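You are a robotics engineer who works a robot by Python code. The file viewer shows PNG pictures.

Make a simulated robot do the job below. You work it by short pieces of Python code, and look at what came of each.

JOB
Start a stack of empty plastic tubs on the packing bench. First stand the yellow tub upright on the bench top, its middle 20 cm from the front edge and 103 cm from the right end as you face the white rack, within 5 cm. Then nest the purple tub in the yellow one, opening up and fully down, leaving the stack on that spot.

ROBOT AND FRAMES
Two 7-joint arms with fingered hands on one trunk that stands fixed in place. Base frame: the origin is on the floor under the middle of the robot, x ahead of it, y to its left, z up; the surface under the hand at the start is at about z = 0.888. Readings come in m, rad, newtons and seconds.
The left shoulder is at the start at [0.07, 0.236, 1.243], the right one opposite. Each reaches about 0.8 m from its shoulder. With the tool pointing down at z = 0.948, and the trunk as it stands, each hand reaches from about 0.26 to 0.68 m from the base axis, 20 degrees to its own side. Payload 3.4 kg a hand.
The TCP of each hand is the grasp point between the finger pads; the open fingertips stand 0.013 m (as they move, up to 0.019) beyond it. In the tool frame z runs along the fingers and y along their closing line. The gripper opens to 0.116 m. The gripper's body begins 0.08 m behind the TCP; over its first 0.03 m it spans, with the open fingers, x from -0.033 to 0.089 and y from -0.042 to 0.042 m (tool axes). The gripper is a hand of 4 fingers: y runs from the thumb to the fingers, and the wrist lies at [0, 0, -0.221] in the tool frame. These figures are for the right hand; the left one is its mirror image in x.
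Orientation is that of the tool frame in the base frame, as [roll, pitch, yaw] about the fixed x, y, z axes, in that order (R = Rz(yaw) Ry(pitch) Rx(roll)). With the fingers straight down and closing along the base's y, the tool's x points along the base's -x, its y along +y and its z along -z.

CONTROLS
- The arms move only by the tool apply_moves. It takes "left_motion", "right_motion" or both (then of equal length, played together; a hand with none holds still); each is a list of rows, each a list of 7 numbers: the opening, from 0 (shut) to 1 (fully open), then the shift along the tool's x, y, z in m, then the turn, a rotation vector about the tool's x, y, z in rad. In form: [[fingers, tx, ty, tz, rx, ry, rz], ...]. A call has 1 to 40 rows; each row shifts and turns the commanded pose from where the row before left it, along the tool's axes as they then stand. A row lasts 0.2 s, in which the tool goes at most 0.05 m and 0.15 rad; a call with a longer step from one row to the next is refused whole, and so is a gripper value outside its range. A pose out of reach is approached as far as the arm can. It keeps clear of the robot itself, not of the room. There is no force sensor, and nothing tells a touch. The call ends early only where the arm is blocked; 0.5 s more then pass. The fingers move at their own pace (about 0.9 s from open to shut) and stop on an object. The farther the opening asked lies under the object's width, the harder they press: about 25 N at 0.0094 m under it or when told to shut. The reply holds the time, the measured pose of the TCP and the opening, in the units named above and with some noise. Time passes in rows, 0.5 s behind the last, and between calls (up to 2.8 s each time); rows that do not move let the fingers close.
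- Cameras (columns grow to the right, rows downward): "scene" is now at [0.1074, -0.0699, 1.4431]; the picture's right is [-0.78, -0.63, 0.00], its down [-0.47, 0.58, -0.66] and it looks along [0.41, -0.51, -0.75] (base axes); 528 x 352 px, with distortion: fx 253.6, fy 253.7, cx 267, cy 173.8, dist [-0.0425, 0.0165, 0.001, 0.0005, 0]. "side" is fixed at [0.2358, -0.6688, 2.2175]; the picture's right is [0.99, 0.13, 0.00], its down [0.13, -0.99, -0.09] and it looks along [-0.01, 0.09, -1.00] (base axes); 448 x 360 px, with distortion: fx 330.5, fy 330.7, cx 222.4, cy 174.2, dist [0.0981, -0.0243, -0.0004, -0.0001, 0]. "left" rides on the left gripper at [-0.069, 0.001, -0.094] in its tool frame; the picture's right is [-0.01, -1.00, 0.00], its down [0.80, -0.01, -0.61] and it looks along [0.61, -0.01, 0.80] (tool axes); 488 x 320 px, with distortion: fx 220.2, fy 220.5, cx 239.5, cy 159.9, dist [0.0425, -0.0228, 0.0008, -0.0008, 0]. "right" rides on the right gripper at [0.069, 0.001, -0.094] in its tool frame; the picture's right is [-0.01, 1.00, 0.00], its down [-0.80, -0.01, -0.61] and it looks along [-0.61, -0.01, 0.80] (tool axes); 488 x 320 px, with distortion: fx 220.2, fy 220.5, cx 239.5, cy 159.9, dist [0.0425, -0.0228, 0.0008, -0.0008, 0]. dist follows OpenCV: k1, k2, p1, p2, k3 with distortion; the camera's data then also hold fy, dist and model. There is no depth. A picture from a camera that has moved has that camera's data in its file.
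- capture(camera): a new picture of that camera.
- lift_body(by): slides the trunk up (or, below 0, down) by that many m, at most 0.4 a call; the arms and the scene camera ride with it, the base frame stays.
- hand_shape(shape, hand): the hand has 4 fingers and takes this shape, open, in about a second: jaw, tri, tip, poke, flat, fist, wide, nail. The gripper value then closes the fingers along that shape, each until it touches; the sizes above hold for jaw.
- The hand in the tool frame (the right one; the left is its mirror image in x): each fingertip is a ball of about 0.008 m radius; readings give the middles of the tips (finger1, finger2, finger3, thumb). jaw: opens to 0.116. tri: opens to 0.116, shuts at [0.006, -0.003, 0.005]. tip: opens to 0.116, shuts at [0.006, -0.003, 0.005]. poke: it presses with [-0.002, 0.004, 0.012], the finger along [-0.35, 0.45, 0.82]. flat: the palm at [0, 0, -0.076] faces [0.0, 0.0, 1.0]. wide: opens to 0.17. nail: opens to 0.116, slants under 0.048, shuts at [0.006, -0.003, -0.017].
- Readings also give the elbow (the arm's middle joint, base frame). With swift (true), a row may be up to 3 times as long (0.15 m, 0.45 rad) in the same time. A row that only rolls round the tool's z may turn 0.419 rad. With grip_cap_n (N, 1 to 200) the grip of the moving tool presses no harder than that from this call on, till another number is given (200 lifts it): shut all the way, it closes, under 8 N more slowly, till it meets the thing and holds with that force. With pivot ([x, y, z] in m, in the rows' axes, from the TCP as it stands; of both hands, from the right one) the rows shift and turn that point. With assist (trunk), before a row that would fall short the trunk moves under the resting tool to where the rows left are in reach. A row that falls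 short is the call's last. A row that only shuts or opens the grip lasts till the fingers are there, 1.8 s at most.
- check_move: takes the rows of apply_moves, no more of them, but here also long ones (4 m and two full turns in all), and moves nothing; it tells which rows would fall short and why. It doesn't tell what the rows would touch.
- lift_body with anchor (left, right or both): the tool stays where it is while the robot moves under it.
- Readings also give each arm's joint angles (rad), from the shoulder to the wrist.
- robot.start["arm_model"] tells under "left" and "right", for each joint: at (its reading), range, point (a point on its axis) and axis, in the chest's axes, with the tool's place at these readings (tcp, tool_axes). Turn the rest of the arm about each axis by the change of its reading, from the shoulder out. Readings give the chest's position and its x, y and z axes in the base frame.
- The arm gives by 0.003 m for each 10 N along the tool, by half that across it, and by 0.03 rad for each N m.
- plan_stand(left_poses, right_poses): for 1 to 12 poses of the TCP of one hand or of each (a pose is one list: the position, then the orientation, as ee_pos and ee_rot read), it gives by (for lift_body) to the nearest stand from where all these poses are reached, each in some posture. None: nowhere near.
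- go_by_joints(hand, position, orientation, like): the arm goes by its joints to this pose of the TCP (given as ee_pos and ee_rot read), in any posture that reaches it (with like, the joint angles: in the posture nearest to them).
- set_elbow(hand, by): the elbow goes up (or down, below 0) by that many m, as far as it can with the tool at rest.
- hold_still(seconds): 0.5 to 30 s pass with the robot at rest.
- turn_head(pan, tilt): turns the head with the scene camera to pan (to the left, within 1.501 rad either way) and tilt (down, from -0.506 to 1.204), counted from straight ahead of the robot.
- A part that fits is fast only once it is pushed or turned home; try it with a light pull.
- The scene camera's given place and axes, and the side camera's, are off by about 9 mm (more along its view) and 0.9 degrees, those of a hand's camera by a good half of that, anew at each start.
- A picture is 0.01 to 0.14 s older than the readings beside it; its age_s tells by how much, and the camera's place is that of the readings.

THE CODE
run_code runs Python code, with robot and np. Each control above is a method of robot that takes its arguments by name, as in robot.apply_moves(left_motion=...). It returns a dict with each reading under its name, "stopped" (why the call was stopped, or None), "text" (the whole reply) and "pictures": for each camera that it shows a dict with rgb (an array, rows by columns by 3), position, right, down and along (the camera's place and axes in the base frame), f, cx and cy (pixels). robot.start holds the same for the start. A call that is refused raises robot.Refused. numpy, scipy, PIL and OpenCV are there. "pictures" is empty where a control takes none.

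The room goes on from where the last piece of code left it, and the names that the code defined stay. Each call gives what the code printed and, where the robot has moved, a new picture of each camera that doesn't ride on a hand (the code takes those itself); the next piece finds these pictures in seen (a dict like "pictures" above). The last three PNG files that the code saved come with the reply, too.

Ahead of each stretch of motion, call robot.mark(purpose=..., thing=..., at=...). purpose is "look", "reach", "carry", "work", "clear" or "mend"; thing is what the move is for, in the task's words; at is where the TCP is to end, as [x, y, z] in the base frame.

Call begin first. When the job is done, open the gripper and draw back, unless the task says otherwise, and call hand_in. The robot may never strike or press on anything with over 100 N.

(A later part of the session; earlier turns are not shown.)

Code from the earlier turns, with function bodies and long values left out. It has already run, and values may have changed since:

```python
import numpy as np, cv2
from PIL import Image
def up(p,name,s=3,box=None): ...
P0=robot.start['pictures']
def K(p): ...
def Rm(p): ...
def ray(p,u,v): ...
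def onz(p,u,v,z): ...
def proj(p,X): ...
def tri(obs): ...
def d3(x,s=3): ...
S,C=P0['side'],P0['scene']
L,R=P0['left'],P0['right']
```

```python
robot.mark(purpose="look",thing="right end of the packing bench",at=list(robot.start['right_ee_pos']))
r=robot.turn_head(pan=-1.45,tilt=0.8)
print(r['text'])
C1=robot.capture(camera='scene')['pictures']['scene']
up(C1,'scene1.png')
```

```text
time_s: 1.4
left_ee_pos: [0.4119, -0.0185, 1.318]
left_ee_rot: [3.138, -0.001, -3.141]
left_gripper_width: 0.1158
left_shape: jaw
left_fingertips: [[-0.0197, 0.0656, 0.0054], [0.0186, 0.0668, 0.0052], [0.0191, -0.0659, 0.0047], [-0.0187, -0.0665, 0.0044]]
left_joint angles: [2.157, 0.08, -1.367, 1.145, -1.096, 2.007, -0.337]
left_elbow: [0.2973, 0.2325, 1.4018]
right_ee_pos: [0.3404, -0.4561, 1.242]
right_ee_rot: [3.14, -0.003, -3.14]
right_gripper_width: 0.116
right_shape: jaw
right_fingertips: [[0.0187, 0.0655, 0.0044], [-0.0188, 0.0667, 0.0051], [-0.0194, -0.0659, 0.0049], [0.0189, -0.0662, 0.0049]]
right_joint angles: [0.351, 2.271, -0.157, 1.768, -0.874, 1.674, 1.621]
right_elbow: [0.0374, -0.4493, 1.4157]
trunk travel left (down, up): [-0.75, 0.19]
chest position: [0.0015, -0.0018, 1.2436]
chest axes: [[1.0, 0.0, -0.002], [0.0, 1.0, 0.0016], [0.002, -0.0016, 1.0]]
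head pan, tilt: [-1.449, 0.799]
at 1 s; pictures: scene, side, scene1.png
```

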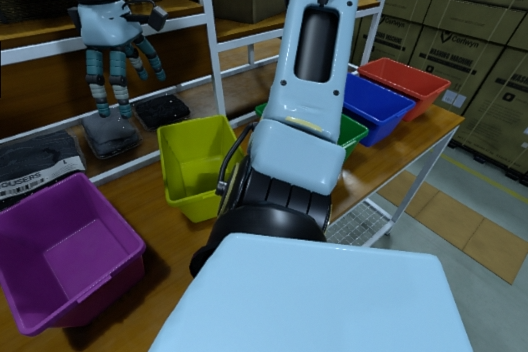

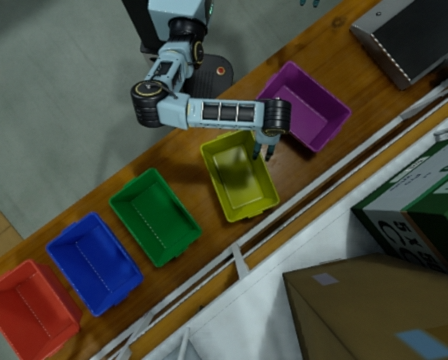

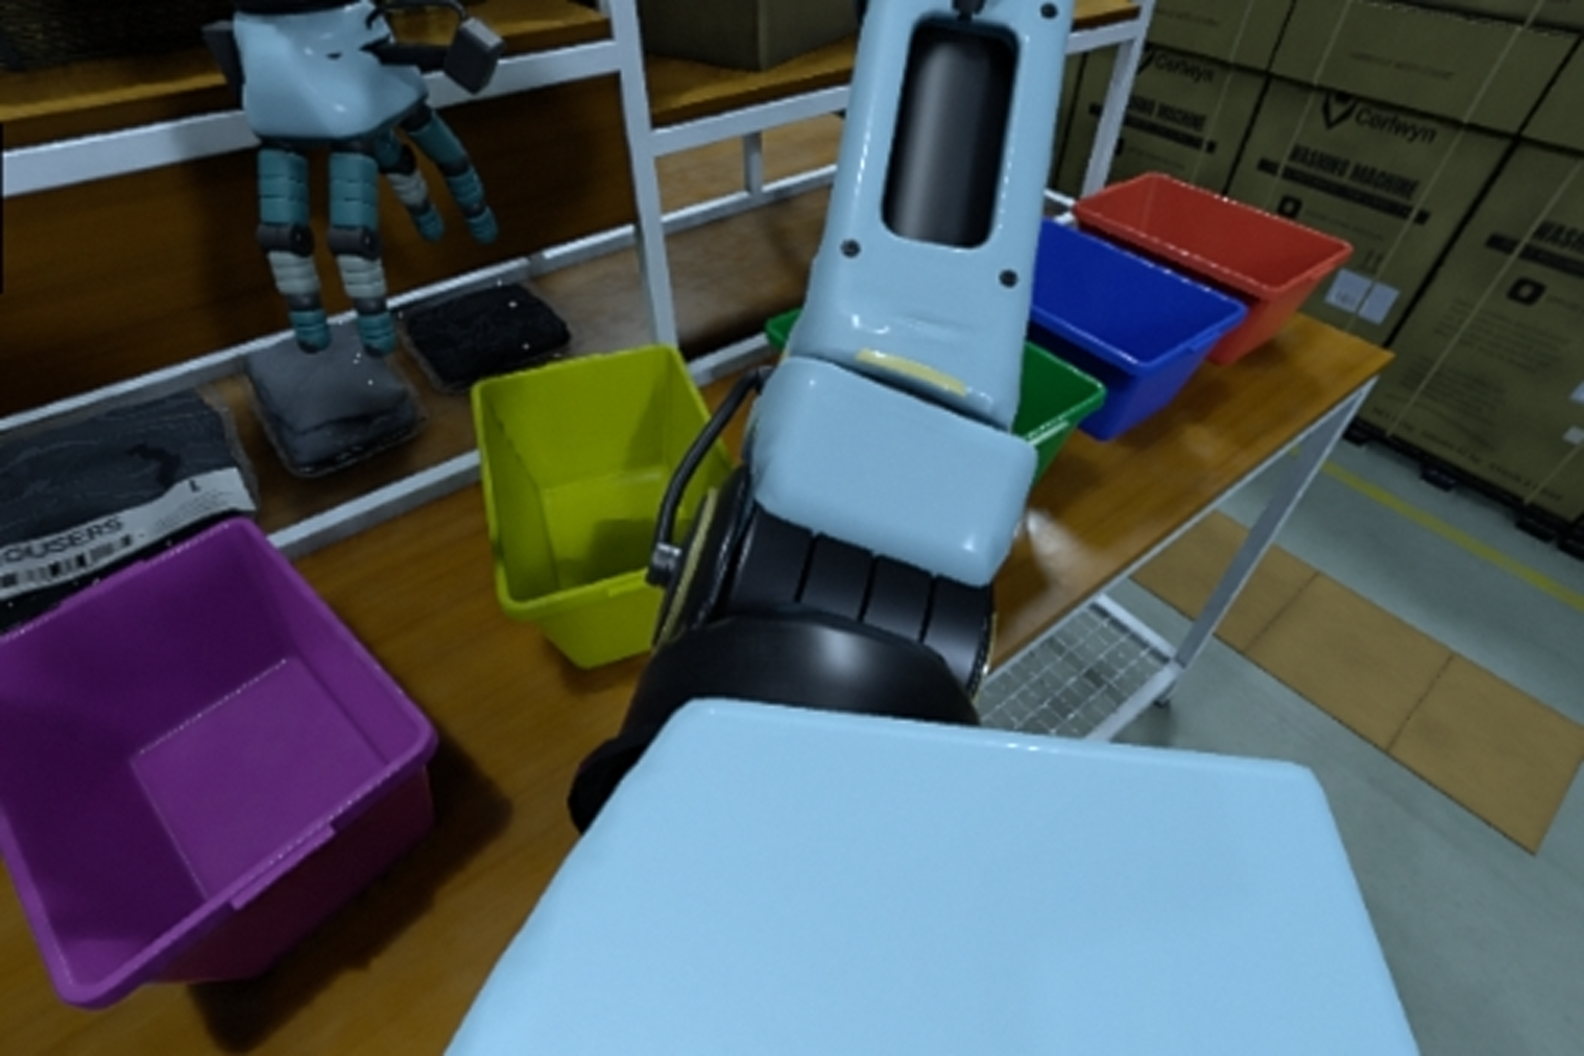

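```python
from scipy.spatial.transform import Rotation as Rot
from scipy.optimize import least_squares
from scipy.ndimage import map_coordinates, gaussian_filter
print('corner',onz(C1,d3(1394),d3(354),0.888))
def corr(p,e):
    q=dict(p); R0=Rm(p); R1=R0@Rot.from_rotvec(e[:3]).as_matrix()
    q['position']=np.array(p['position'])+R0@e[3:]; q['right'],q['down'],q['along']=R1.T
    return q
def projf(p,X):
    c=(X-p['position'])@Rm(p); x=c[:,0]/c[:,2]; y=c[:,1]/c[:,2]; r2=x*x+y*y
    k1,k2,p1,p2,k3=p['dist']; f=1+k1*r2+k2*r2*r2
    xd=x*f+2*p1*x*y+p2*(r2+2*x*x); yd=y*f+p1*(r2+2*y*y)+2*p2*x*y
    uv=np.stack([p['f']*xd+p['cx'],p['fy']*yd+p['cy']],1)
    return uv,(c[:,2]>0.03)&(r2<2.2)
# rounded rectangle param: sign, tangential fraction
def rr_param(nl=22,nw=14,nc=4):
    out=[]
    for (sx,sy,a0,axis,n) in [(1,1,0,'x',nl),(-1,1,90,'y',nw),(-1,-1,180,'x',nl),(1,-1,270,'y',nw)]:
        for a in np.linspace(a0,a0+90,nc): out.append((sx,sy,np.cos(np.radians(a)),np.sin(np.radians(a))))
        a=np.radians(a0+90)
        for t in np.linspace(1,-1,n+2)[1:-1]:
            out.append((sx*t,sy,np.cos(a),np.sin(a)) if axis=='x' else (sx,sy*t,np.cos(a),np.sin(a)))
    return np.array(out)
RR=rr_param()
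def ring(L,W,r,z):
    return np.stack([RR[:,0]*(L/2-r)+RR[:,2]*r,RR[:,1]*(W/2-r)+RR[:,3]*r,np.full(len(RR),z)],1)
def rings(sh):
    L,W,r,H,h,Lb,Wb=sh
    return [ring(L,W,r,H-0.002),ring(L,W,r,H-h),ring(Lb,Wb,0.012,0.002)]
def place(X,pose,z0):
    if len(pose)==3: Rr=Rot.from_euler('z',pose[2]).as_matrix(); t=np.array([pose[0],pose[1],z0])
    else: Rr=Rot.from_euler('xyz',[pose[4],pose[5],pose[2]]).as_matrix(); t=np.array([pose[0],pose[1],pose[3]])
    return X@Rr.T+t
HUE={'purple':(132,168),'yellow':(26,42),'green':(55,85),'blue':(106,125),'red':(-8,9)}
def cmask(rgb,name):
    hsv=cv2.cvtColor(rgb,cv2.COLOR_RGB2HSV).astype(int); lo,hi=HUE[name]; h=hsv[...,0]
    if lo<0: h=np.where(h>160,h-180,h)
    return (h>=lo)&(h<=hi)&(hsv[...,1]>110)&(hsv[...,2]>25)
def edge_search(rgb,uv,n,rad):
    im=rgb.astype(float); t=np.arange(-rad-1,rad+1.01,0.25); tg=np.array([-n[1],n[0]])
    pr=0
    for o in(-1,0,1):
        pts=uv[None]+t[:,None]*n[None]+o*tg
        pr=pr+np.stack([map_coordinates(im[...,c],[pts[:,1],pts[:,0]],order=1,mode='nearest') for c in range(3)],1)/3
    g=np.linalg.norm(pr[8:]-pr[:-8],axis=1); tt=t[4:-4]; i=np.argmax(g)
    if i in(0,len(g)-1): return None
    w=np.clip(g-0.75*g[i],0,None)*(abs(tt-tt[i])<1.3)
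    return (w@tt)/w.sum(),g[i]
def assoc(p,name,pose,sh,z0,rad):
    rs=[place(x,pose,z0) for x in rings(sh)]; rgb=p['rgb']; Hh,Ww=rgb.shape[:2]; m=cmask(rgb,name)
    pj=[projf(p,x) for x in rs]; out=[]
    # silhouette test in undistorted coordinates
    und=[]
    for x in rs:
        c=(x-p['position'])@Rm(p)
        if c[:,2].min()<0.02: return out
        und.append(c[:,:2]/c[:,2:]*p['f'])
    L,W,r,H,h,Lb,Wb=sh
    c=(place(ring(L-0.016,W-0.016,0.012,H-0.004),pose,z0)-p['position'])@Rm(p); ub=c[:,:2]/c[:,2:]*p['f']
    hulls=[cv2.convexHull(np.vstack(und[:2]).astype(np.float32)),cv2.convexHull(np.vstack([und[2],ub]).astype(np.float32))]
    for k in range(3):
        uv,ok=pj[k]; cen=uv[ok].mean(0) if ok.any() else None
        for i in range(len(RR)):
            if not ok[i] or not(5<uv[i,0]<Ww-6 and 5<uv[i,1]<Hh-6): continue
            if k<2 and abs(RR[i,2])>0.99 and abs(RR[i,1])<0.5: continue
            if max(cv2.pointPolygonTest(hh,tuple(map(float,und[k][i])),True) for hh in hulls)>0.15: continue
            tg=uv[(i+1)%len(RR)]-uv[i-1]; tg/=np.linalg.norm(tg); n=np.array([tg[1],-tg[0]])
            if n@(und[k][i]-und[k].mean(0))<0: n=-n
            e=edge_search(rgb,uv[i],n,rad)
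            if e is None or e[1]<18: continue
            q=uv[i]+e[0]*n
            a=np.round(q-2*n).astype(int); b=np.round(q+2.5*n).astype(int)
            if min(a.min(),b.min())<0 or max(a[0],b[0])>=Ww or max(a[1],b[1])>=Hh: continue
            if m[a[1],a[0]] and not m[b[1],b[0]]: out.append((k,i,q,n))
    return out
views=[('side',S),('scene',C),('scene',C1),('left',L),('right',R)]
cams=['side','scene','left','right']
def yawof(a,b): return np.arctan2(b[1]-a[1],b[0]-a[0])
tub0={}
for nme,cs in {'purple':[(870,180),(1057,338),(947,459)],'yellow':[(598,437),(690,668),(840,608)],'green':[(460,502),(607,697),(475,803)],'blue':[(280,633),(432,835),(288,952)],'red':[(88,775),(240,985),(80,1100)]}.items():
    a,b,c=[onz(S,d3(u),d3(v),1.03) for u,v in cs]
    if nme=='red': 
        d=(b-a)/np.linalg.norm(b-a); c=b+0.19*np.array([d[1],-d[0],0])
    tub0[nme]=np.array([*((a+c)/2)[:2],yawof(a,b)]); print(nme,tub0[nme],np.linalg.norm(b-a),np.linalg.norm(c-b))
def overlay(p,tubs,sh,z0,name,s=3,extra=None):
    im=cv2.resize(p['rgb'],None,fx=s,fy=s,interpolation=cv2.INTER_CUBIC)
    pts=[place(x,po,z0) for po in tubs.values() for x in rings(sh)[::2]]+([extra] if extra is not None else [])
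    for X in pts:
        uv,ok=projf(p,X)
        for q in uv[ok]: cv2.circle(im,tuple(int(round(t)) for t in (q+0.5)*s-0.5),1,(255,255,255),-1)
    Image.fromarray(im).save(name)
sh0=np.array([0.305,0.205,0.018,0.14,0.012,0.23,0.145])
overlay(S,tub0,sh0,0.888,'a.png');overlay(C,tub0,sh0,0.888,'b.png');overlay(L,tub0,sh0,0.888,'c.png')
```

```text
corner [-0.6229 -1.0425  0.888 ]
purple [ 0.4793 -0.281  -0.6031] 0.29602525764119514 0.19722377307541955
yellow [ 0.2815 -0.5553 -1.0638] 0.2981296329162906 0.19206804505500435
green [ 0.0063 -0.7434 -0.7901] 0.29157537240104947 0.1937965159880692
blue [-0.1773 -0.925  -0.7767] 0.29522903468567957 0.19938912284439686
red [-0.3587 -1.104  -0.7789] 0.29360376561773466 0.19
at 1 s; pictures: a.png, b.png, c.png
```

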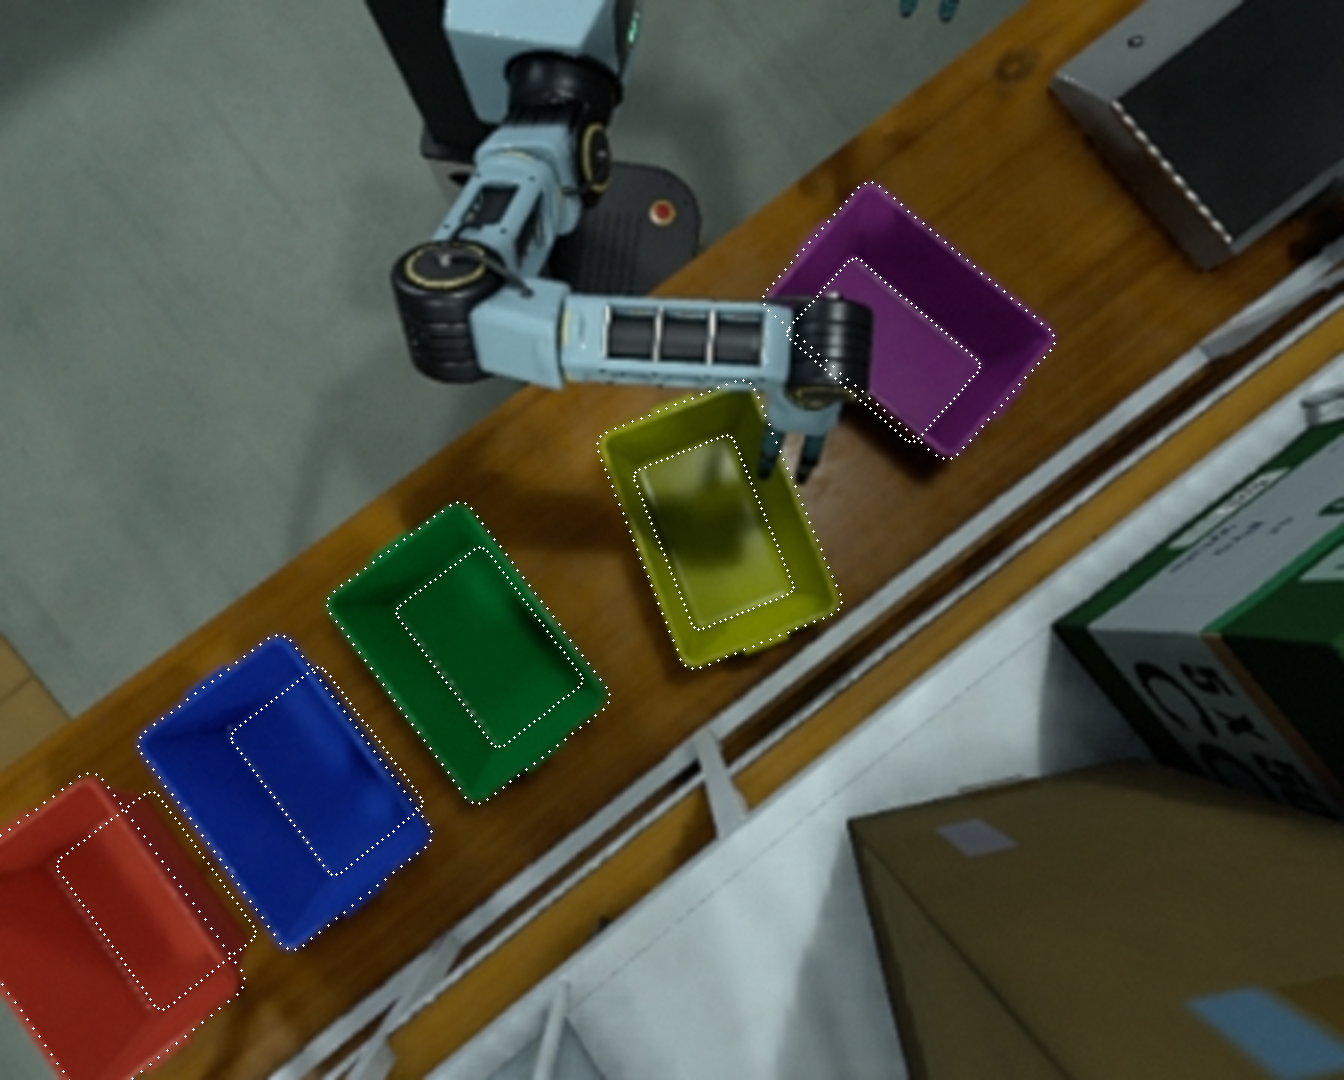

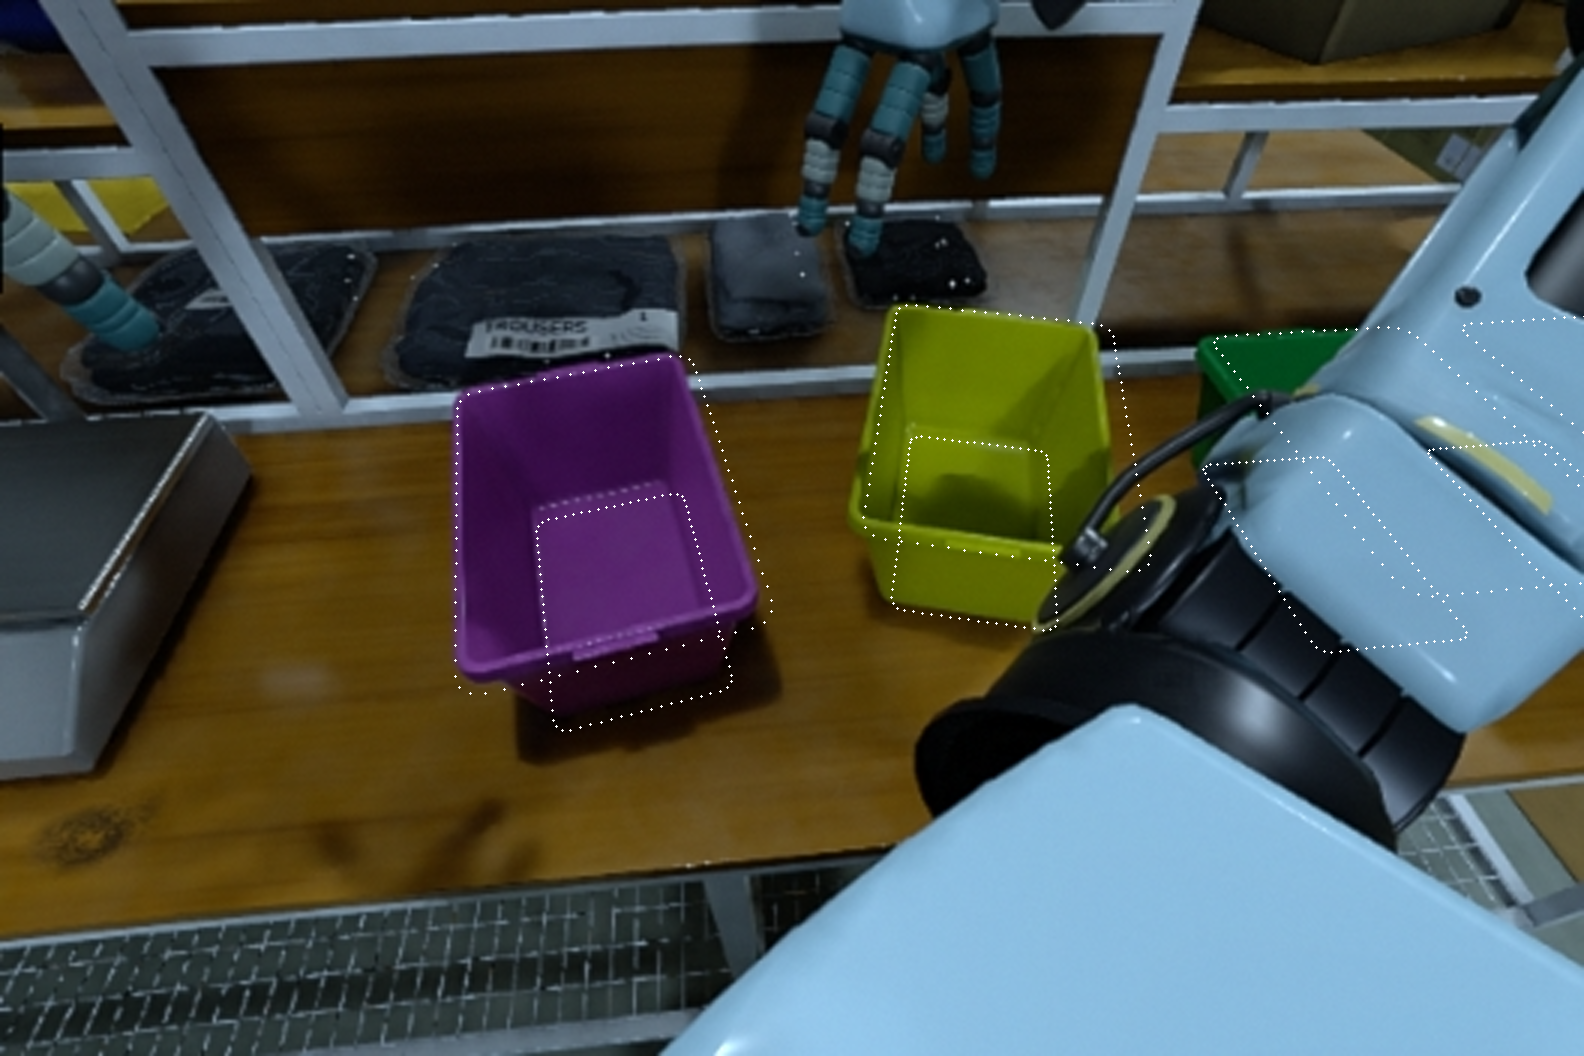

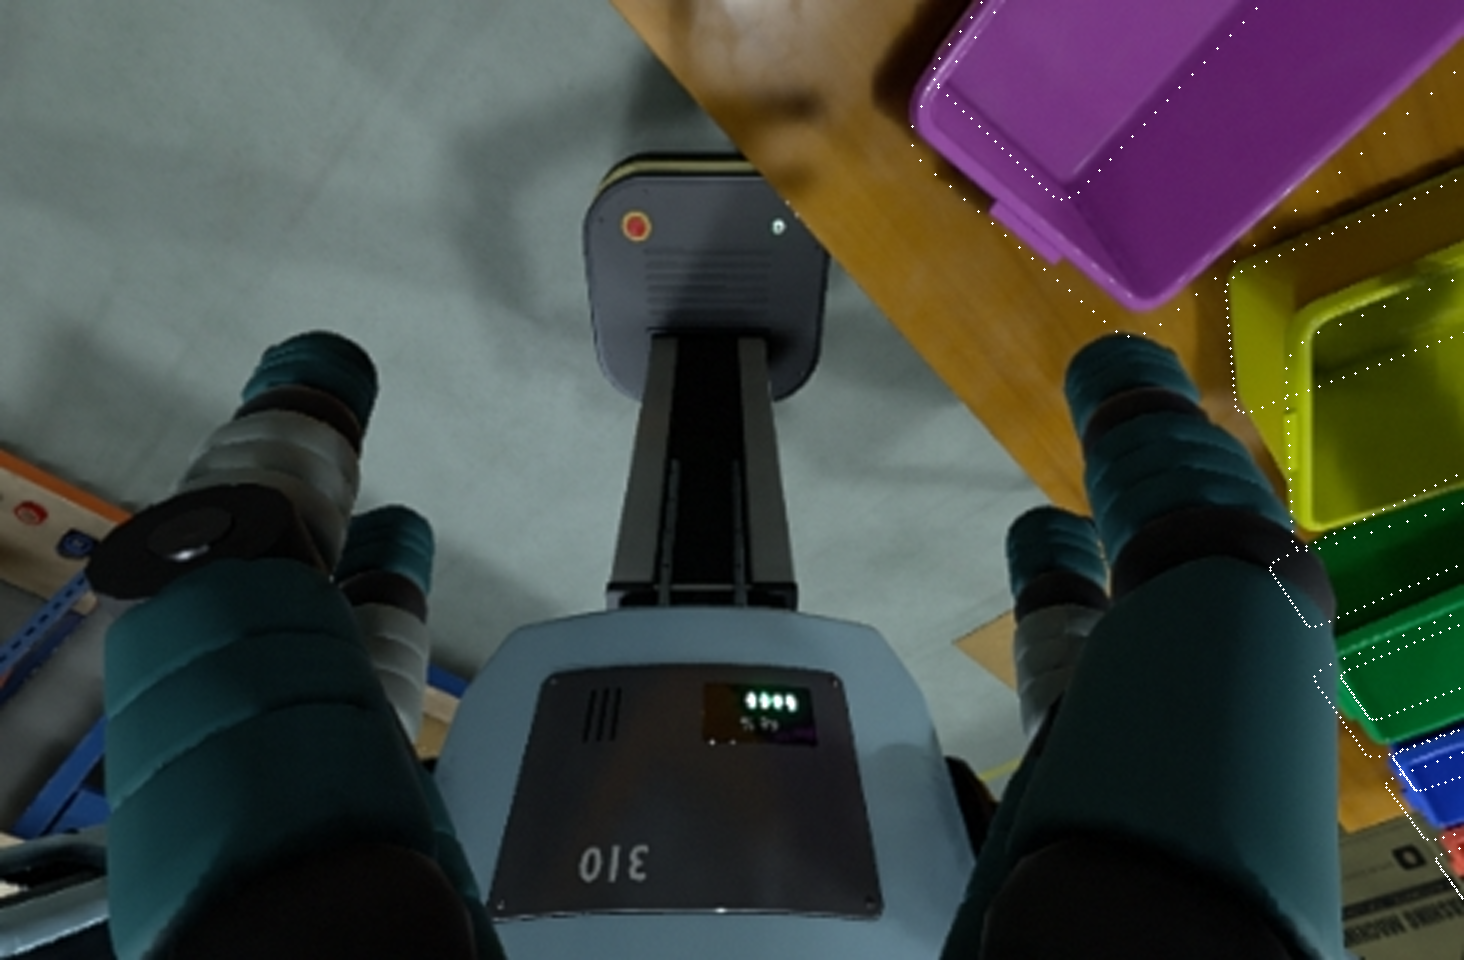

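```python
names=list(tub0)
# bench edge points: refine hand-picked segments
def segpts(p,a,b,n=10,rad=2.5):
    a=d3(np.array(a,float));b=d3(np.array(b,float));t=(b-a)/np.linalg.norm(b-a);nn=np.array([t[1],-t[0]]);o=[]
    for s in np.linspace(0,1,n):
        q=a+(b-a)*s;e=edge_search(p['rgb'],q,nn,rad)
        if e and e[1]>10:o.append(q+e[0]*nn)
    return np.array(o)
front={0:np.vstack([segpts(S,(90,703),(300,553)),segpts(S,(300,553),(500,406)),segpts(S,(720,240),(1015,14))]),
       1:np.vstack([segpts(C,(20,942),(400,899)),segpts(C,(1460,790),(1570,777),4)]),
       2:segpts(C1,(1010,655),(1380,368)),
       3:np.vstack([segpts(L,(625,15),(735,143),6),segpts(L,(840,270),(1040,490))]),
       4:segpts(R,(1342,15),(1450,310))}
endp={2:segpts(C1,(1310,316),(1380,348),6),3:segpts(L,(1358,829),(1404,814),4,2)}
cornp={2:(d3(1393),d3(354)),3:(400+(500+.5)/10-.5,200+(778+.5)/10-.5)}
def unpack(x):
    E={c:x[6*i:6*i+6] for i,c in enumerate(cams)}
    return E,x[24:31],x[31:35],{n:x[35+3*i:38+3*i] for i,n in enumerate(names)}
x=np.concatenate([np.zeros(24),[0.30,0.20,0.018,0.14,0.012,0.225,0.14],[-0.62,-1.04,np.pi/4,0.888]]+[tub0[n]+[0.007,0.003,0] for n in names])
def linres(p,P,D,pts):
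    nrm=np.cross(P-p['position'],D); nrm/=np.linalg.norm(nrm)
    return (pts@Rm(p).T)@nrm*p['f']
def camray(p,pts):
    u=cv2.undistortPointsIter(np.array(pts,float).reshape(-1,1,2),K(p),np.array(p['dist'],float),None,None,(3,100,1e-10)).reshape(-1,2)
    return np.c_[u,np.ones(len(u))]
frontr={i:camray(views[i][1],v) for i,v in front.items()}; endr={i:camray(views[i][1],v) for i,v in endp.items()}
def res(x,A):
    E,sh,b,T=unpack(x); out=[]; ps=[corr(p,E[c]) for c,p in views]; rs=np.array(rings(sh))
    for (vi,n),(k,i,q,nn) in A.items():
        uv,_=projf(ps[vi],place(rs[k,i],T[n],b[3])); out.append(((uv-q)*nn).sum(1)/0.7)
    P=np.array([b[0],b[1],b[3]]);D=np.array([np.cos(b[2]),np.sin(b[2]),0]);N=np.array([D[1],-D[0],0])
    for vi,pt in frontr.items(): out.append(linres(ps[vi],P,D,pt)/0.7)
    for vi,pt in endr.items(): out.append(linres(ps[vi],P,N,pt)/0.7)
    for vi,q in cornp.items(): out.append((projf(ps[vi],P[None])[0][0]-q)/1.0)
    return np.concatenate(out)
def prior(x):
    E,sh,b,T=unpack(x); o=[]
    for c in cams:
        s=1 if c in('side','scene') else 0.55
        o+=list(E[c]/(s*np.array([.009,.009,.009,.004,.004,.007])))
    o.append((b[3]-0.888)/0.002); o+=list((sh-sh0)/np.array([.05,.05,.01,.03,.005,.05,.05]))
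    return np.array(o)
def full(x,A):
    r=res(x,A); r=np.sign(r)*np.sqrt(np.log1p(r*r)); return np.concatenate([r,prior(x)])
for rad in(8,6,4,3,2.5,2,2):
    E,sh,b,T=unpack(x);A={}
    for vi,(c,p) in enumerate(views):
        for n in names:
            a=assoc(corr(p,E[c]),n,T[n],sh,b[3],rad)
            if len(a)>2: A[vi,n]=tuple(np.array(t) for t in zip(*a))
    sol=least_squares(full,x,args=(A,),x_scale=0.01,max_nfev=30); x=sol.x
    print(rad,len(sol.fun),np.median(abs(res(x,A)))*0.7)
E,sh,bench,T=unpack(x); cov=np.linalg.inv(sol.jac.T@sol.jac); sd=np.sqrt(np.diag(cov))
print(E);print('shape',sh,sd[24:31]);print('bench',bench,sd[31:35]);print(T,sd[35:41])
D=np.array([np.cos(bench[2]),np.sin(bench[2]),0]);N=np.array([D[1],-D[0],0]);P=np.array([bench[0],bench[1],bench[3]])
goal=P+1.03*D+0.2*N;print('goal',goal)
for n in names: print(n,(np.r_[T[n][:2],0]-P)@D,(np.r_[T[n][:2],0]-P)@N,np.degrees(T[n][2]))
ex=np.vstack([P+np.linspace(0,1.8,150)[:,None]*D,P+np.linspace(0,.5,40)[:,None]*N,goal])
overlay(corr(C1,E['scene']),T,sh,bench[3],'a.png',extra=ex);overlay(corr(R,E['right']),T,sh,bench[3],'b.png',extra=ex);overlay(corr(L,E['left']),T,sh,bench[3],'c.png',extra=ex)
```

```text
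8 921 0.17783236225537558
6 932 0.18556904821509135
4 963 0.1717485981665682
3 979 0.16806819228127537
2.5 996 0.16348365752349428
2 988 0.15948610554518217
2 985 0.15391093239831596
{'side': array([ 0.0013,  0.0112, -0.0052, -0.003 ,  0.0019, -0.0033]), 'scene': array([ 0.0035, -0.0025, -0.0069,  0.0038,  0.0064, -0.0111]), 'left': array([-0.002 , -0.0038,  0.0007, -0.0014,  0.0031, -0.0047]), 'right': array([ 0.0023,  0.0009,  0.0029,  0.001 , -0.0009,  0.0034])}
shape [0.303  0.2027 0.0205 0.1394 0.0148 0.236  0.1372] [0.0011 0.0006 0.0008 0.0009 0.0007 0.0014 0.0013]
bench [-0.6405 -1.0516  0.7877  0.887 ] [0.0039 0.0042 0.0025 0.0016]
{'purple': array([ 0.4893, -0.2793, -0.5827]), 'yellow': array([ 0.2917, -0.5556, -1.0696]), 'green': array([ 0.0144, -0.7446, -0.7813]), 'blue': array([-0.1681, -0.9281, -0.7806]), 'red': array([-0.3495, -1.1105, -0.7659])} [0.0015 0.0014 0.0029 0.0015 0.0017 0.003 ]
goal [ 0.2279 -0.4627  0.887 ]
purple 1.3443866788959735 0.25593680040600186 -33.38683894233126
yellow 1.0092085813349077 0.3107973573197423 -61.28102951884283
green 0.6795946362091285 0.24768396640359613 -44.7642598178064
blue 0.4207666881594484 0.24773420830922607 -44.72226947241902
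red 0.16348328635086054 0.24784455775917633 -43.88401070023065
at 1 s; pictures: a.png, b.png, c.png
```

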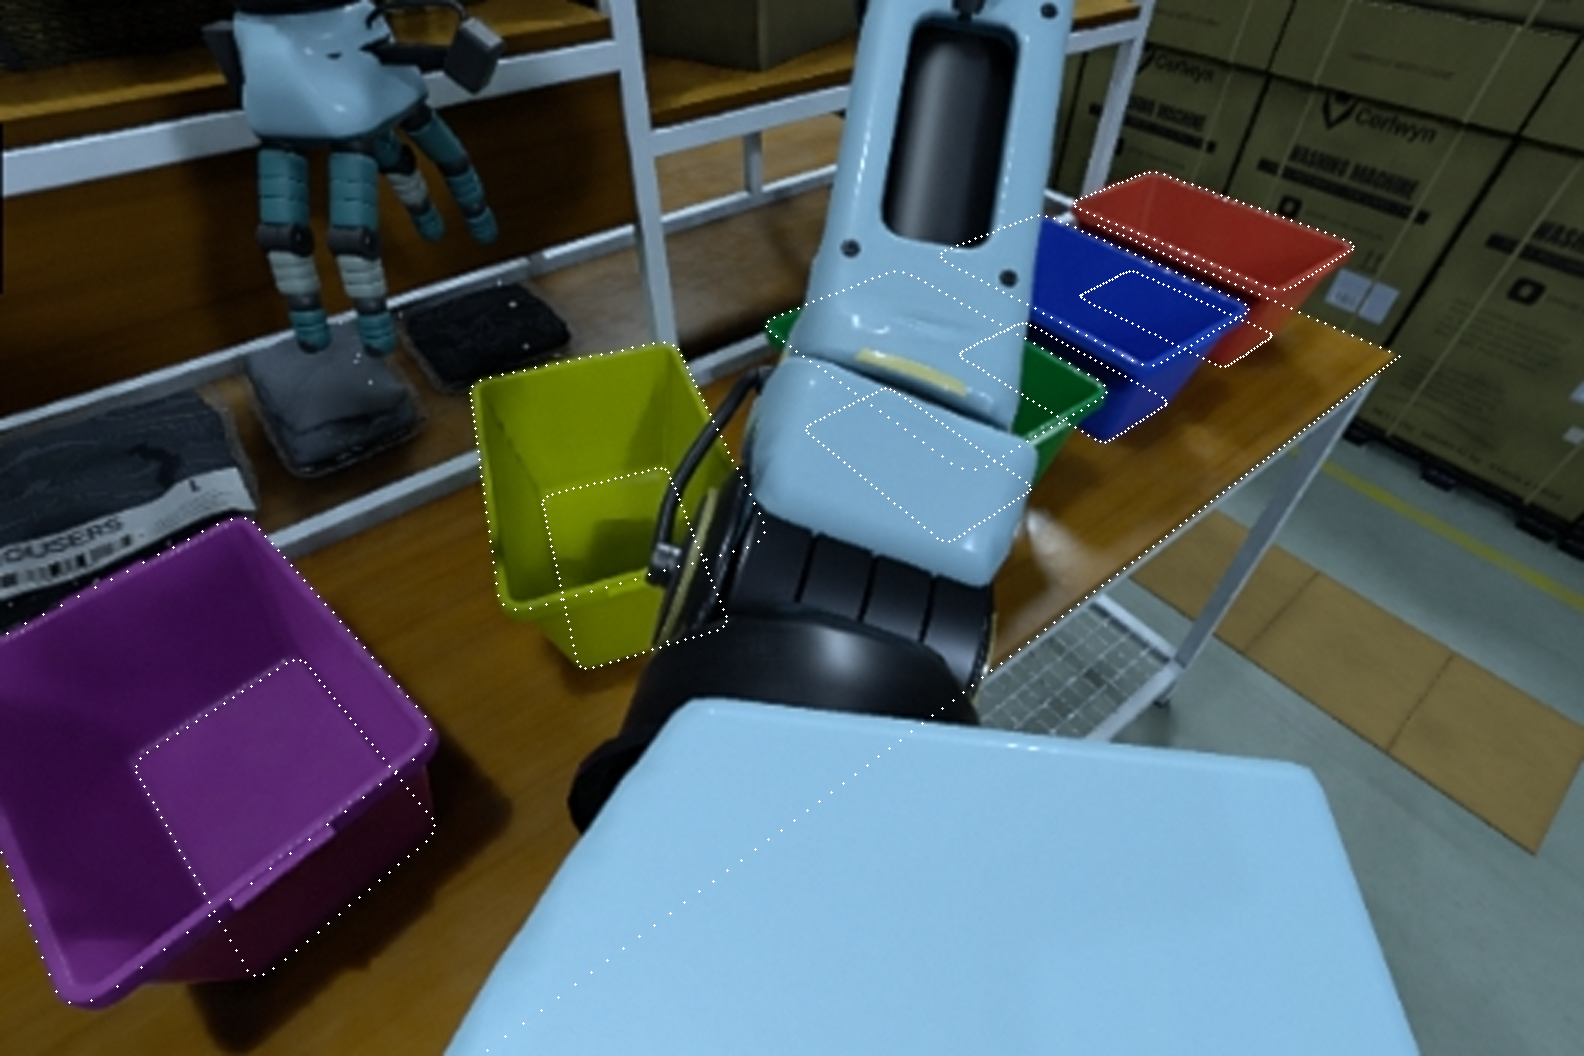

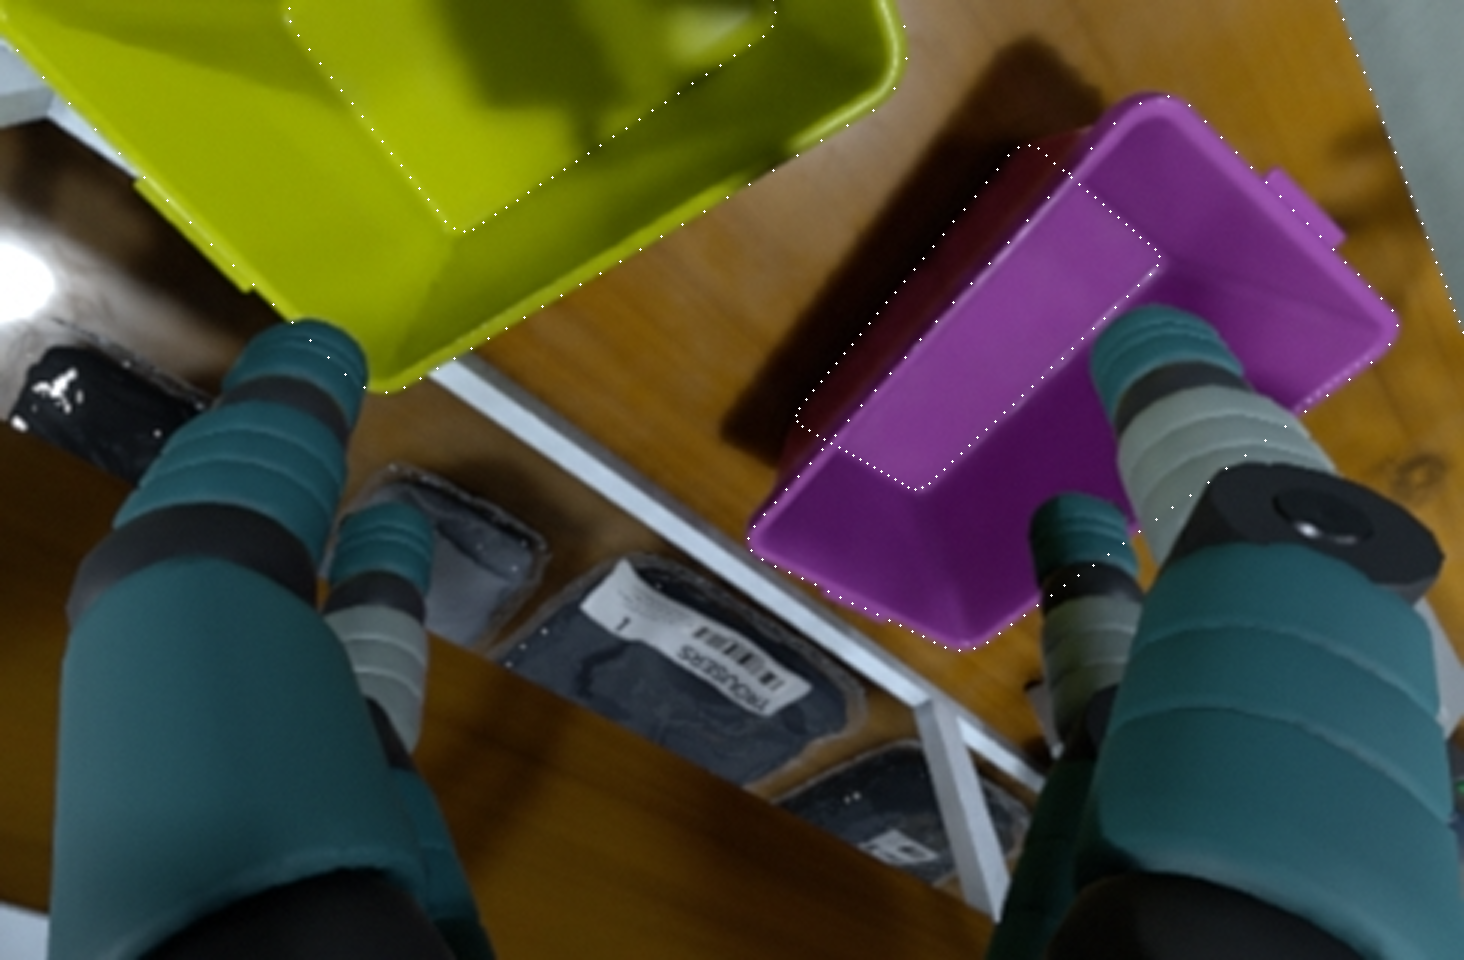

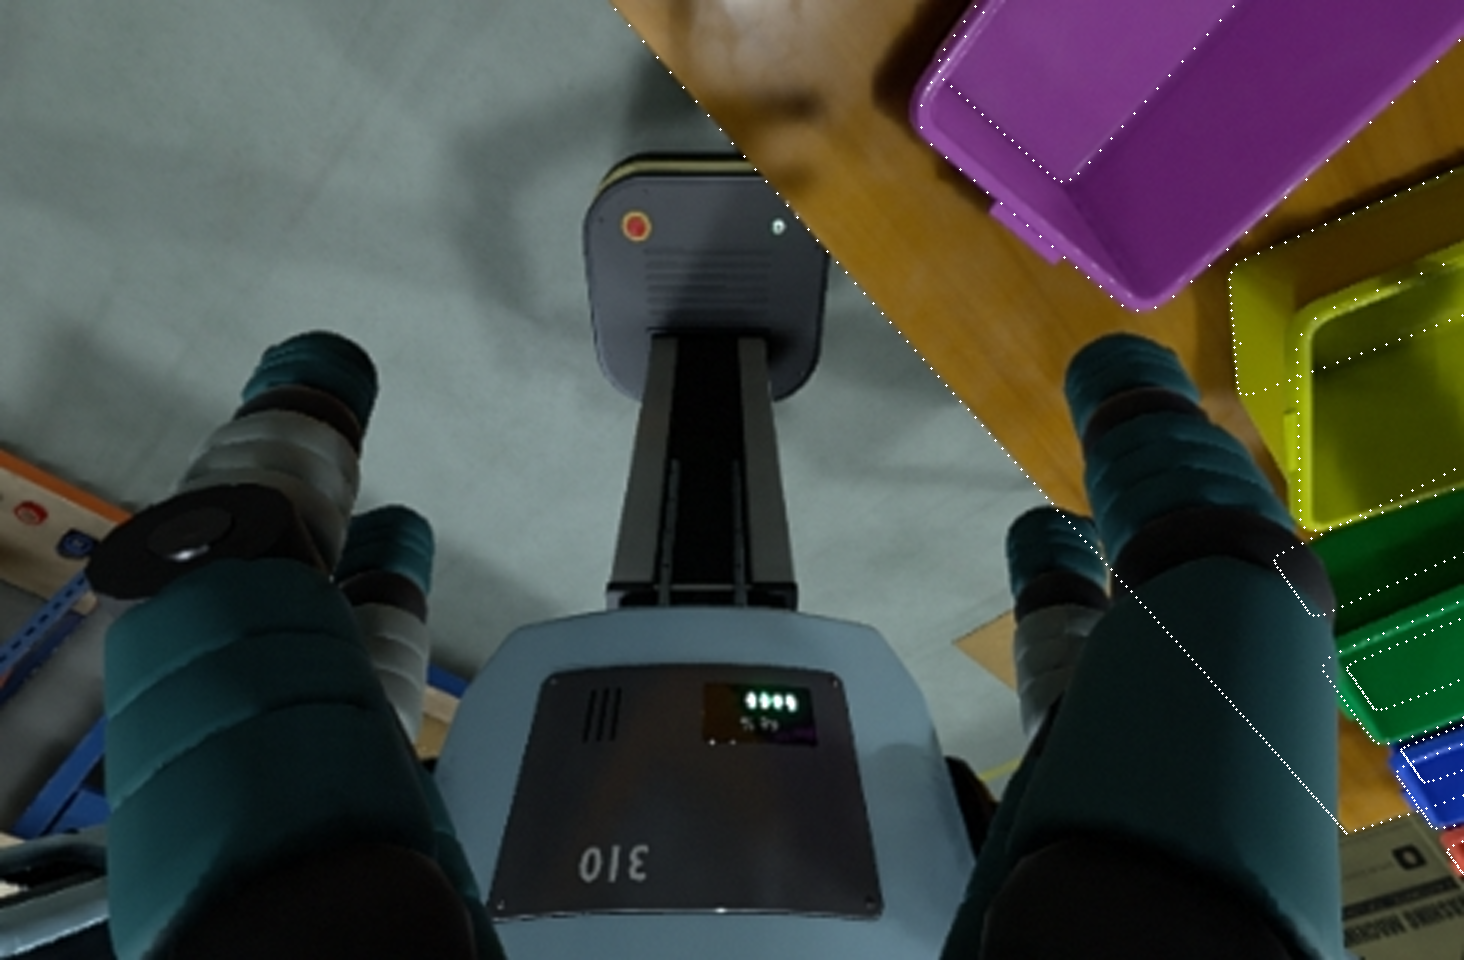

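```python
def pose(r,h='right'): return np.array(r[h+'_ee_pos']),Rot.from_euler('xyz',r[h+'_ee_rot']).as_matrix()
p0,R0=pose(robot.start)
Cc=corr(C,E['scene'])
def ontoolx(p,u,v,xt,p0,R0):
    d=R0.T@ray(p,u,v);o=R0.T@(p['position']-p0);return o+d*(xt-o[0])/d[0]
for nm,(u,v),xt in [('f1 base',(912,62),.019),('f1 knuckle',(882,145),.019),('f1 dist joint',(869,210),.019),('f1 tip',(865,238),.019),('f2 base',(855,45),-.019),('f2 knuckle',(825,128),-.019),('f2 dist joint',(815,192),-.019),('f2 tip',(811,220),-.019),('th kn',(985,100),.019),('th dj',(984,140),.019),('th tip',(983,165),.019)]:
    print(nm,ontoolx(Cc,d3(u),d3(v),xt,p0,R0))
up(C,'a.png',10,(255,0,365,95)); up(C1,'b.png',9,(60,0,180,125))
```

```text
f1 base [ 0.019   0.0312 -0.0775]
f1 knuckle [ 0.019   0.0527 -0.0431]
f1 dist joint [ 0.019   0.0606 -0.0109]
f1 tip [0.019  0.0627 0.0046]
f2 base [-0.019   0.0279 -0.0774]
f2 knuckle [-0.019   0.0521 -0.0423]
f2 dist joint [-0.019   0.06   -0.0095]
f2 tip [-0.019   0.0634  0.0059]
th kn [ 0.019  -0.0561 -0.0365]
th dj [ 0.019  -0.0638 -0.0106]
th tip [ 0.019  -0.0685  0.0067]
at 1 s; pictures: a.png, b.png
```

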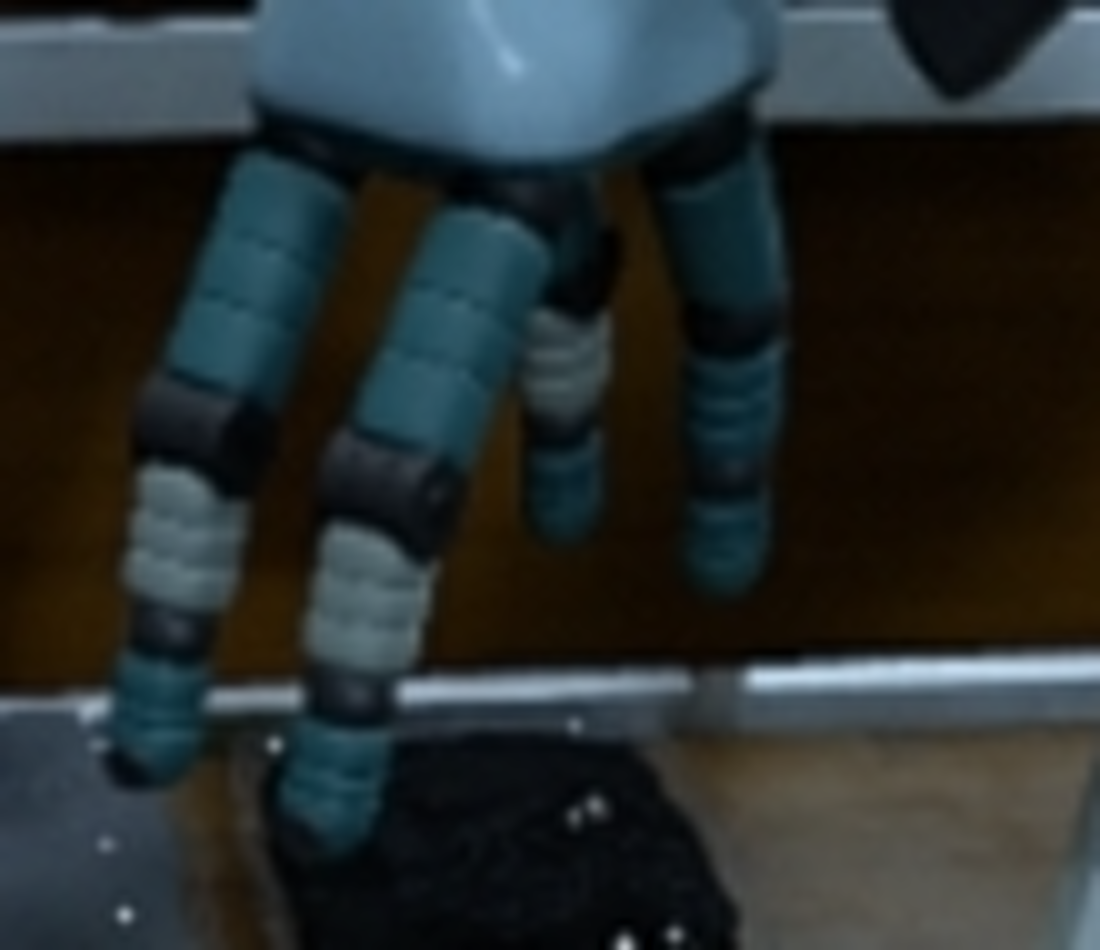

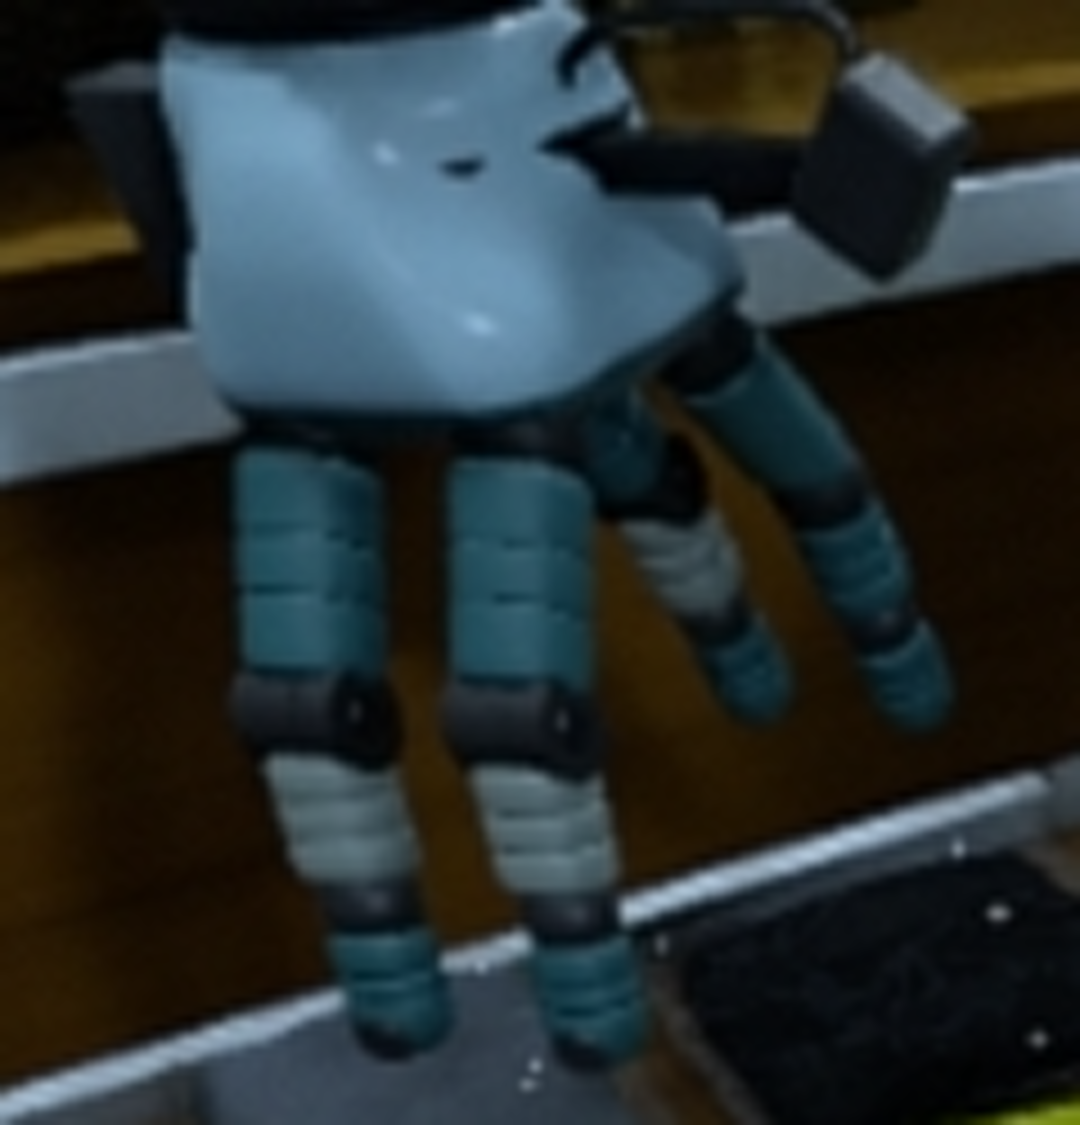

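```python
from scipy.spatial.transform import Slerp
from scipy.interpolate import PchipInterpolator
Z0=0.888; HT=0.1394
def graspT(c,yaw,tilt=np.radians(10),depth=0.014,lat=0.0957,dz=0):
    a=np.array([np.cos(yaw),np.sin(yaw),0]); l=np.array([-a[1],a[0],0]); upv=np.array([0,0,1.])
    z=-upv*np.cos(tilt)+l*np.sin(tilt); xx=-a; y=np.cross(z,xx)
    return np.array([c[0],c[1],Z0+HT-depth+dz])-lat*l, np.stack([xx,y,z],1)
def torows(start,poses,gs):
    p,Rr=start; rows=[]
    for (q,Q),g in zip(poses,gs):
        rows.append([float(g),*map(float,Rr.T@(q-p)),*map(float,Rot.from_matrix(Rr.T@Q).as_rotvec())]); p,Rr=q,Q
    return rows
def path(way,gs,v=0.035,w=0.11,ease=2.0):
    """smooth path through waypoints (p,R); eased ends; returns poses and openings per row"""
    Ps=np.array([a for a,b in way]); R0_=way[0][1]
    rv=np.array([Rot.from_matrix(R0_.T@b).as_rotvec() for a,b in way])
    vs=np.broadcast_to(v,len(way)-1)
    seg=np.maximum(np.maximum(np.linalg.norm(np.diff(Ps,axis=0),axis=1)/vs,np.linalg.norm(np.diff(rv,axis=0),axis=1)/w),0.3)
    t=np.r_[0,np.cumsum(seg)]; f=PchipInterpolator(t,np.c_[Ps,rv,gs])
    n=int(np.ceil(t[-1]+ease))
    while True:
        k=np.arange(n)+0.5; sp=np.minimum(1,np.minimum(k,n-k)/ease); s=np.cumsum(sp)/sp.sum()*t[-1]
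        Y=f(s); poses=[(y[:3],R0_@Rot.from_rotvec(y[3:6]).as_matrix()) for y in Y]
        rows=np.array(torows(way[0],poses,Y[:,6]))
        if np.linalg.norm(rows[:,1:4],axis=1).max()<0.048 and np.linalg.norm(rows[:,4:],axis=1).max()<0.145: return poses,np.clip(Y[:,6],0,1)
        n+=1
def sh_(T_,d): return (T_[0]+np.array(d),T_[1])
def back(T_,d): return (T_[0]-d*T_[1][:,2],T_[1])
YAWG=bench[2]-np.pi/2
cur=(np.array([0.3403,-0.4562,1.242]),Rot.from_euler('xyz',[np.pi,-0.002,-3.14]).as_matrix())
Gy=graspT(T['yellow'],T['yellow'][2]); Gg=graspT(goal,YAWG); Gp=graspT(T['purple'],T['purple'][2])
seq=[back(Gy,0.08),Gy,sh_(Gy,[0,0,.03]),sh_(Gg,[0,0,.03]),Gg,back(Gg,0.08),back(Gp,0.08),Gp,sh_(Gp,[0,0,.18]),sh_(Gg,[0,0,.18]),sh_(Gg,[0,0,.02]),back(Gg,0.15)]
print(Gy[0],Gg[0],Gp[0])
r=robot.check_move(right_motion=torows(cur,seq,[0.5]*len(seq))); print(r['text'])
```

```text
[ 0.2078 -0.6016  1.0134] [ 0.1603 -0.5305  1.0134] [ 0.4366 -0.3592  1.0134]
every row is in reach
right fingertips at the last pose, as now bent (base frame): [[0.174, -0.488, 1.168], [0.201, -0.515, 1.168], [0.109, -0.607, 1.145], [0.082, -0.58, 1.145]]
at 1 s; pictures: scene, side
```

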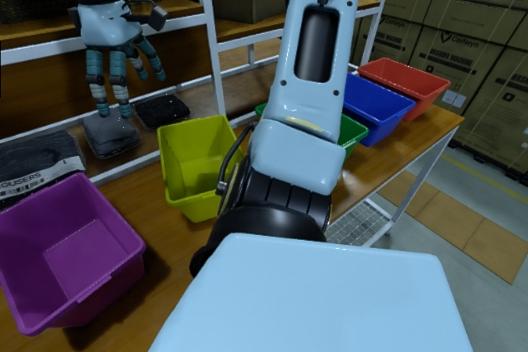

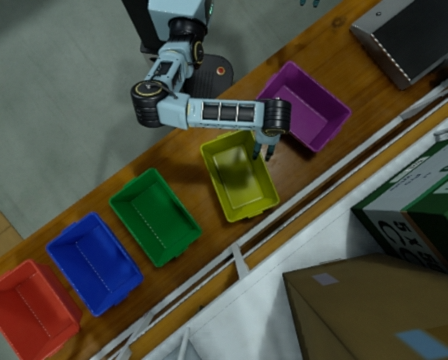

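```python
def go(way,gs,hold=0,**kw):
    global cur
    cap=kw.pop('cap',None)
    poses,g=path([cur]+way,gs,**kw); poses+= [poses[-1]]*hold; g=list(g)+[g[-1]]*hold
    rows=torows(cur,poses,g); assert len(rows)<=40,len(rows)
    r=robot.apply_moves(right_motion=rows,**({'grip_cap_n':cap} if cap else {}))
    cur=poses[-1]; rep(r,len(rows)); return r
def rep(r,n=None):
    p,Q=pose(r)
    print('rows',n,'stopped',r['stopped'],'t',r['time_s'],'pos',p,'err',p-cur[0],'roterr',Rot.from_matrix(cur[1].T@Q).as_rotvec())
    for k in('right_gripper_width','right_fingertips','right_joint angles','right_elbow','chest position'): print(' ',k,r[k])
    if r['stopped']: print(r['text'])
def snap():
    return {c:robot.capture(camera=c)['pictures'][c] for c in cams}
robot.mark(purpose="reach",thing="yellow tub",at=Gy[0].tolist())
r=go([back(Gy,0.085),Gy],[1,0.5,0.5],v=[0.04,0.025])
V=snap()
overlay(corr(V['right'],E['right']),T,sh,bench[3],'a.png'); up(V['scene'],'b.png')
```

```text
rows 19 stopped None t 6.4 pos [ 0.2072 -0.6035  1.0138] err [-0.0006 -0.0019  0.0004] roterr [-0.0001  0.002  -0.0057]
  right_gripper_width 0.0577
  right_fingertips [[0.0191, 0.0377, 0.0043], [-0.0188, 0.037, 0.0046], [-0.0192, -0.0371, 0.005], [0.018, -0.0365, 0.004]]
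  right_joint angles [1.035, 2.309, -1.438, 1.84, -1.127, 1.129, 2.079]
  right_elbow [-0.0675, -0.4585, 1.3287]
  chest position [0.0015, -0.0023, 1.2427]
at 6 s; pictures: scene, side, a.png, b.png
```

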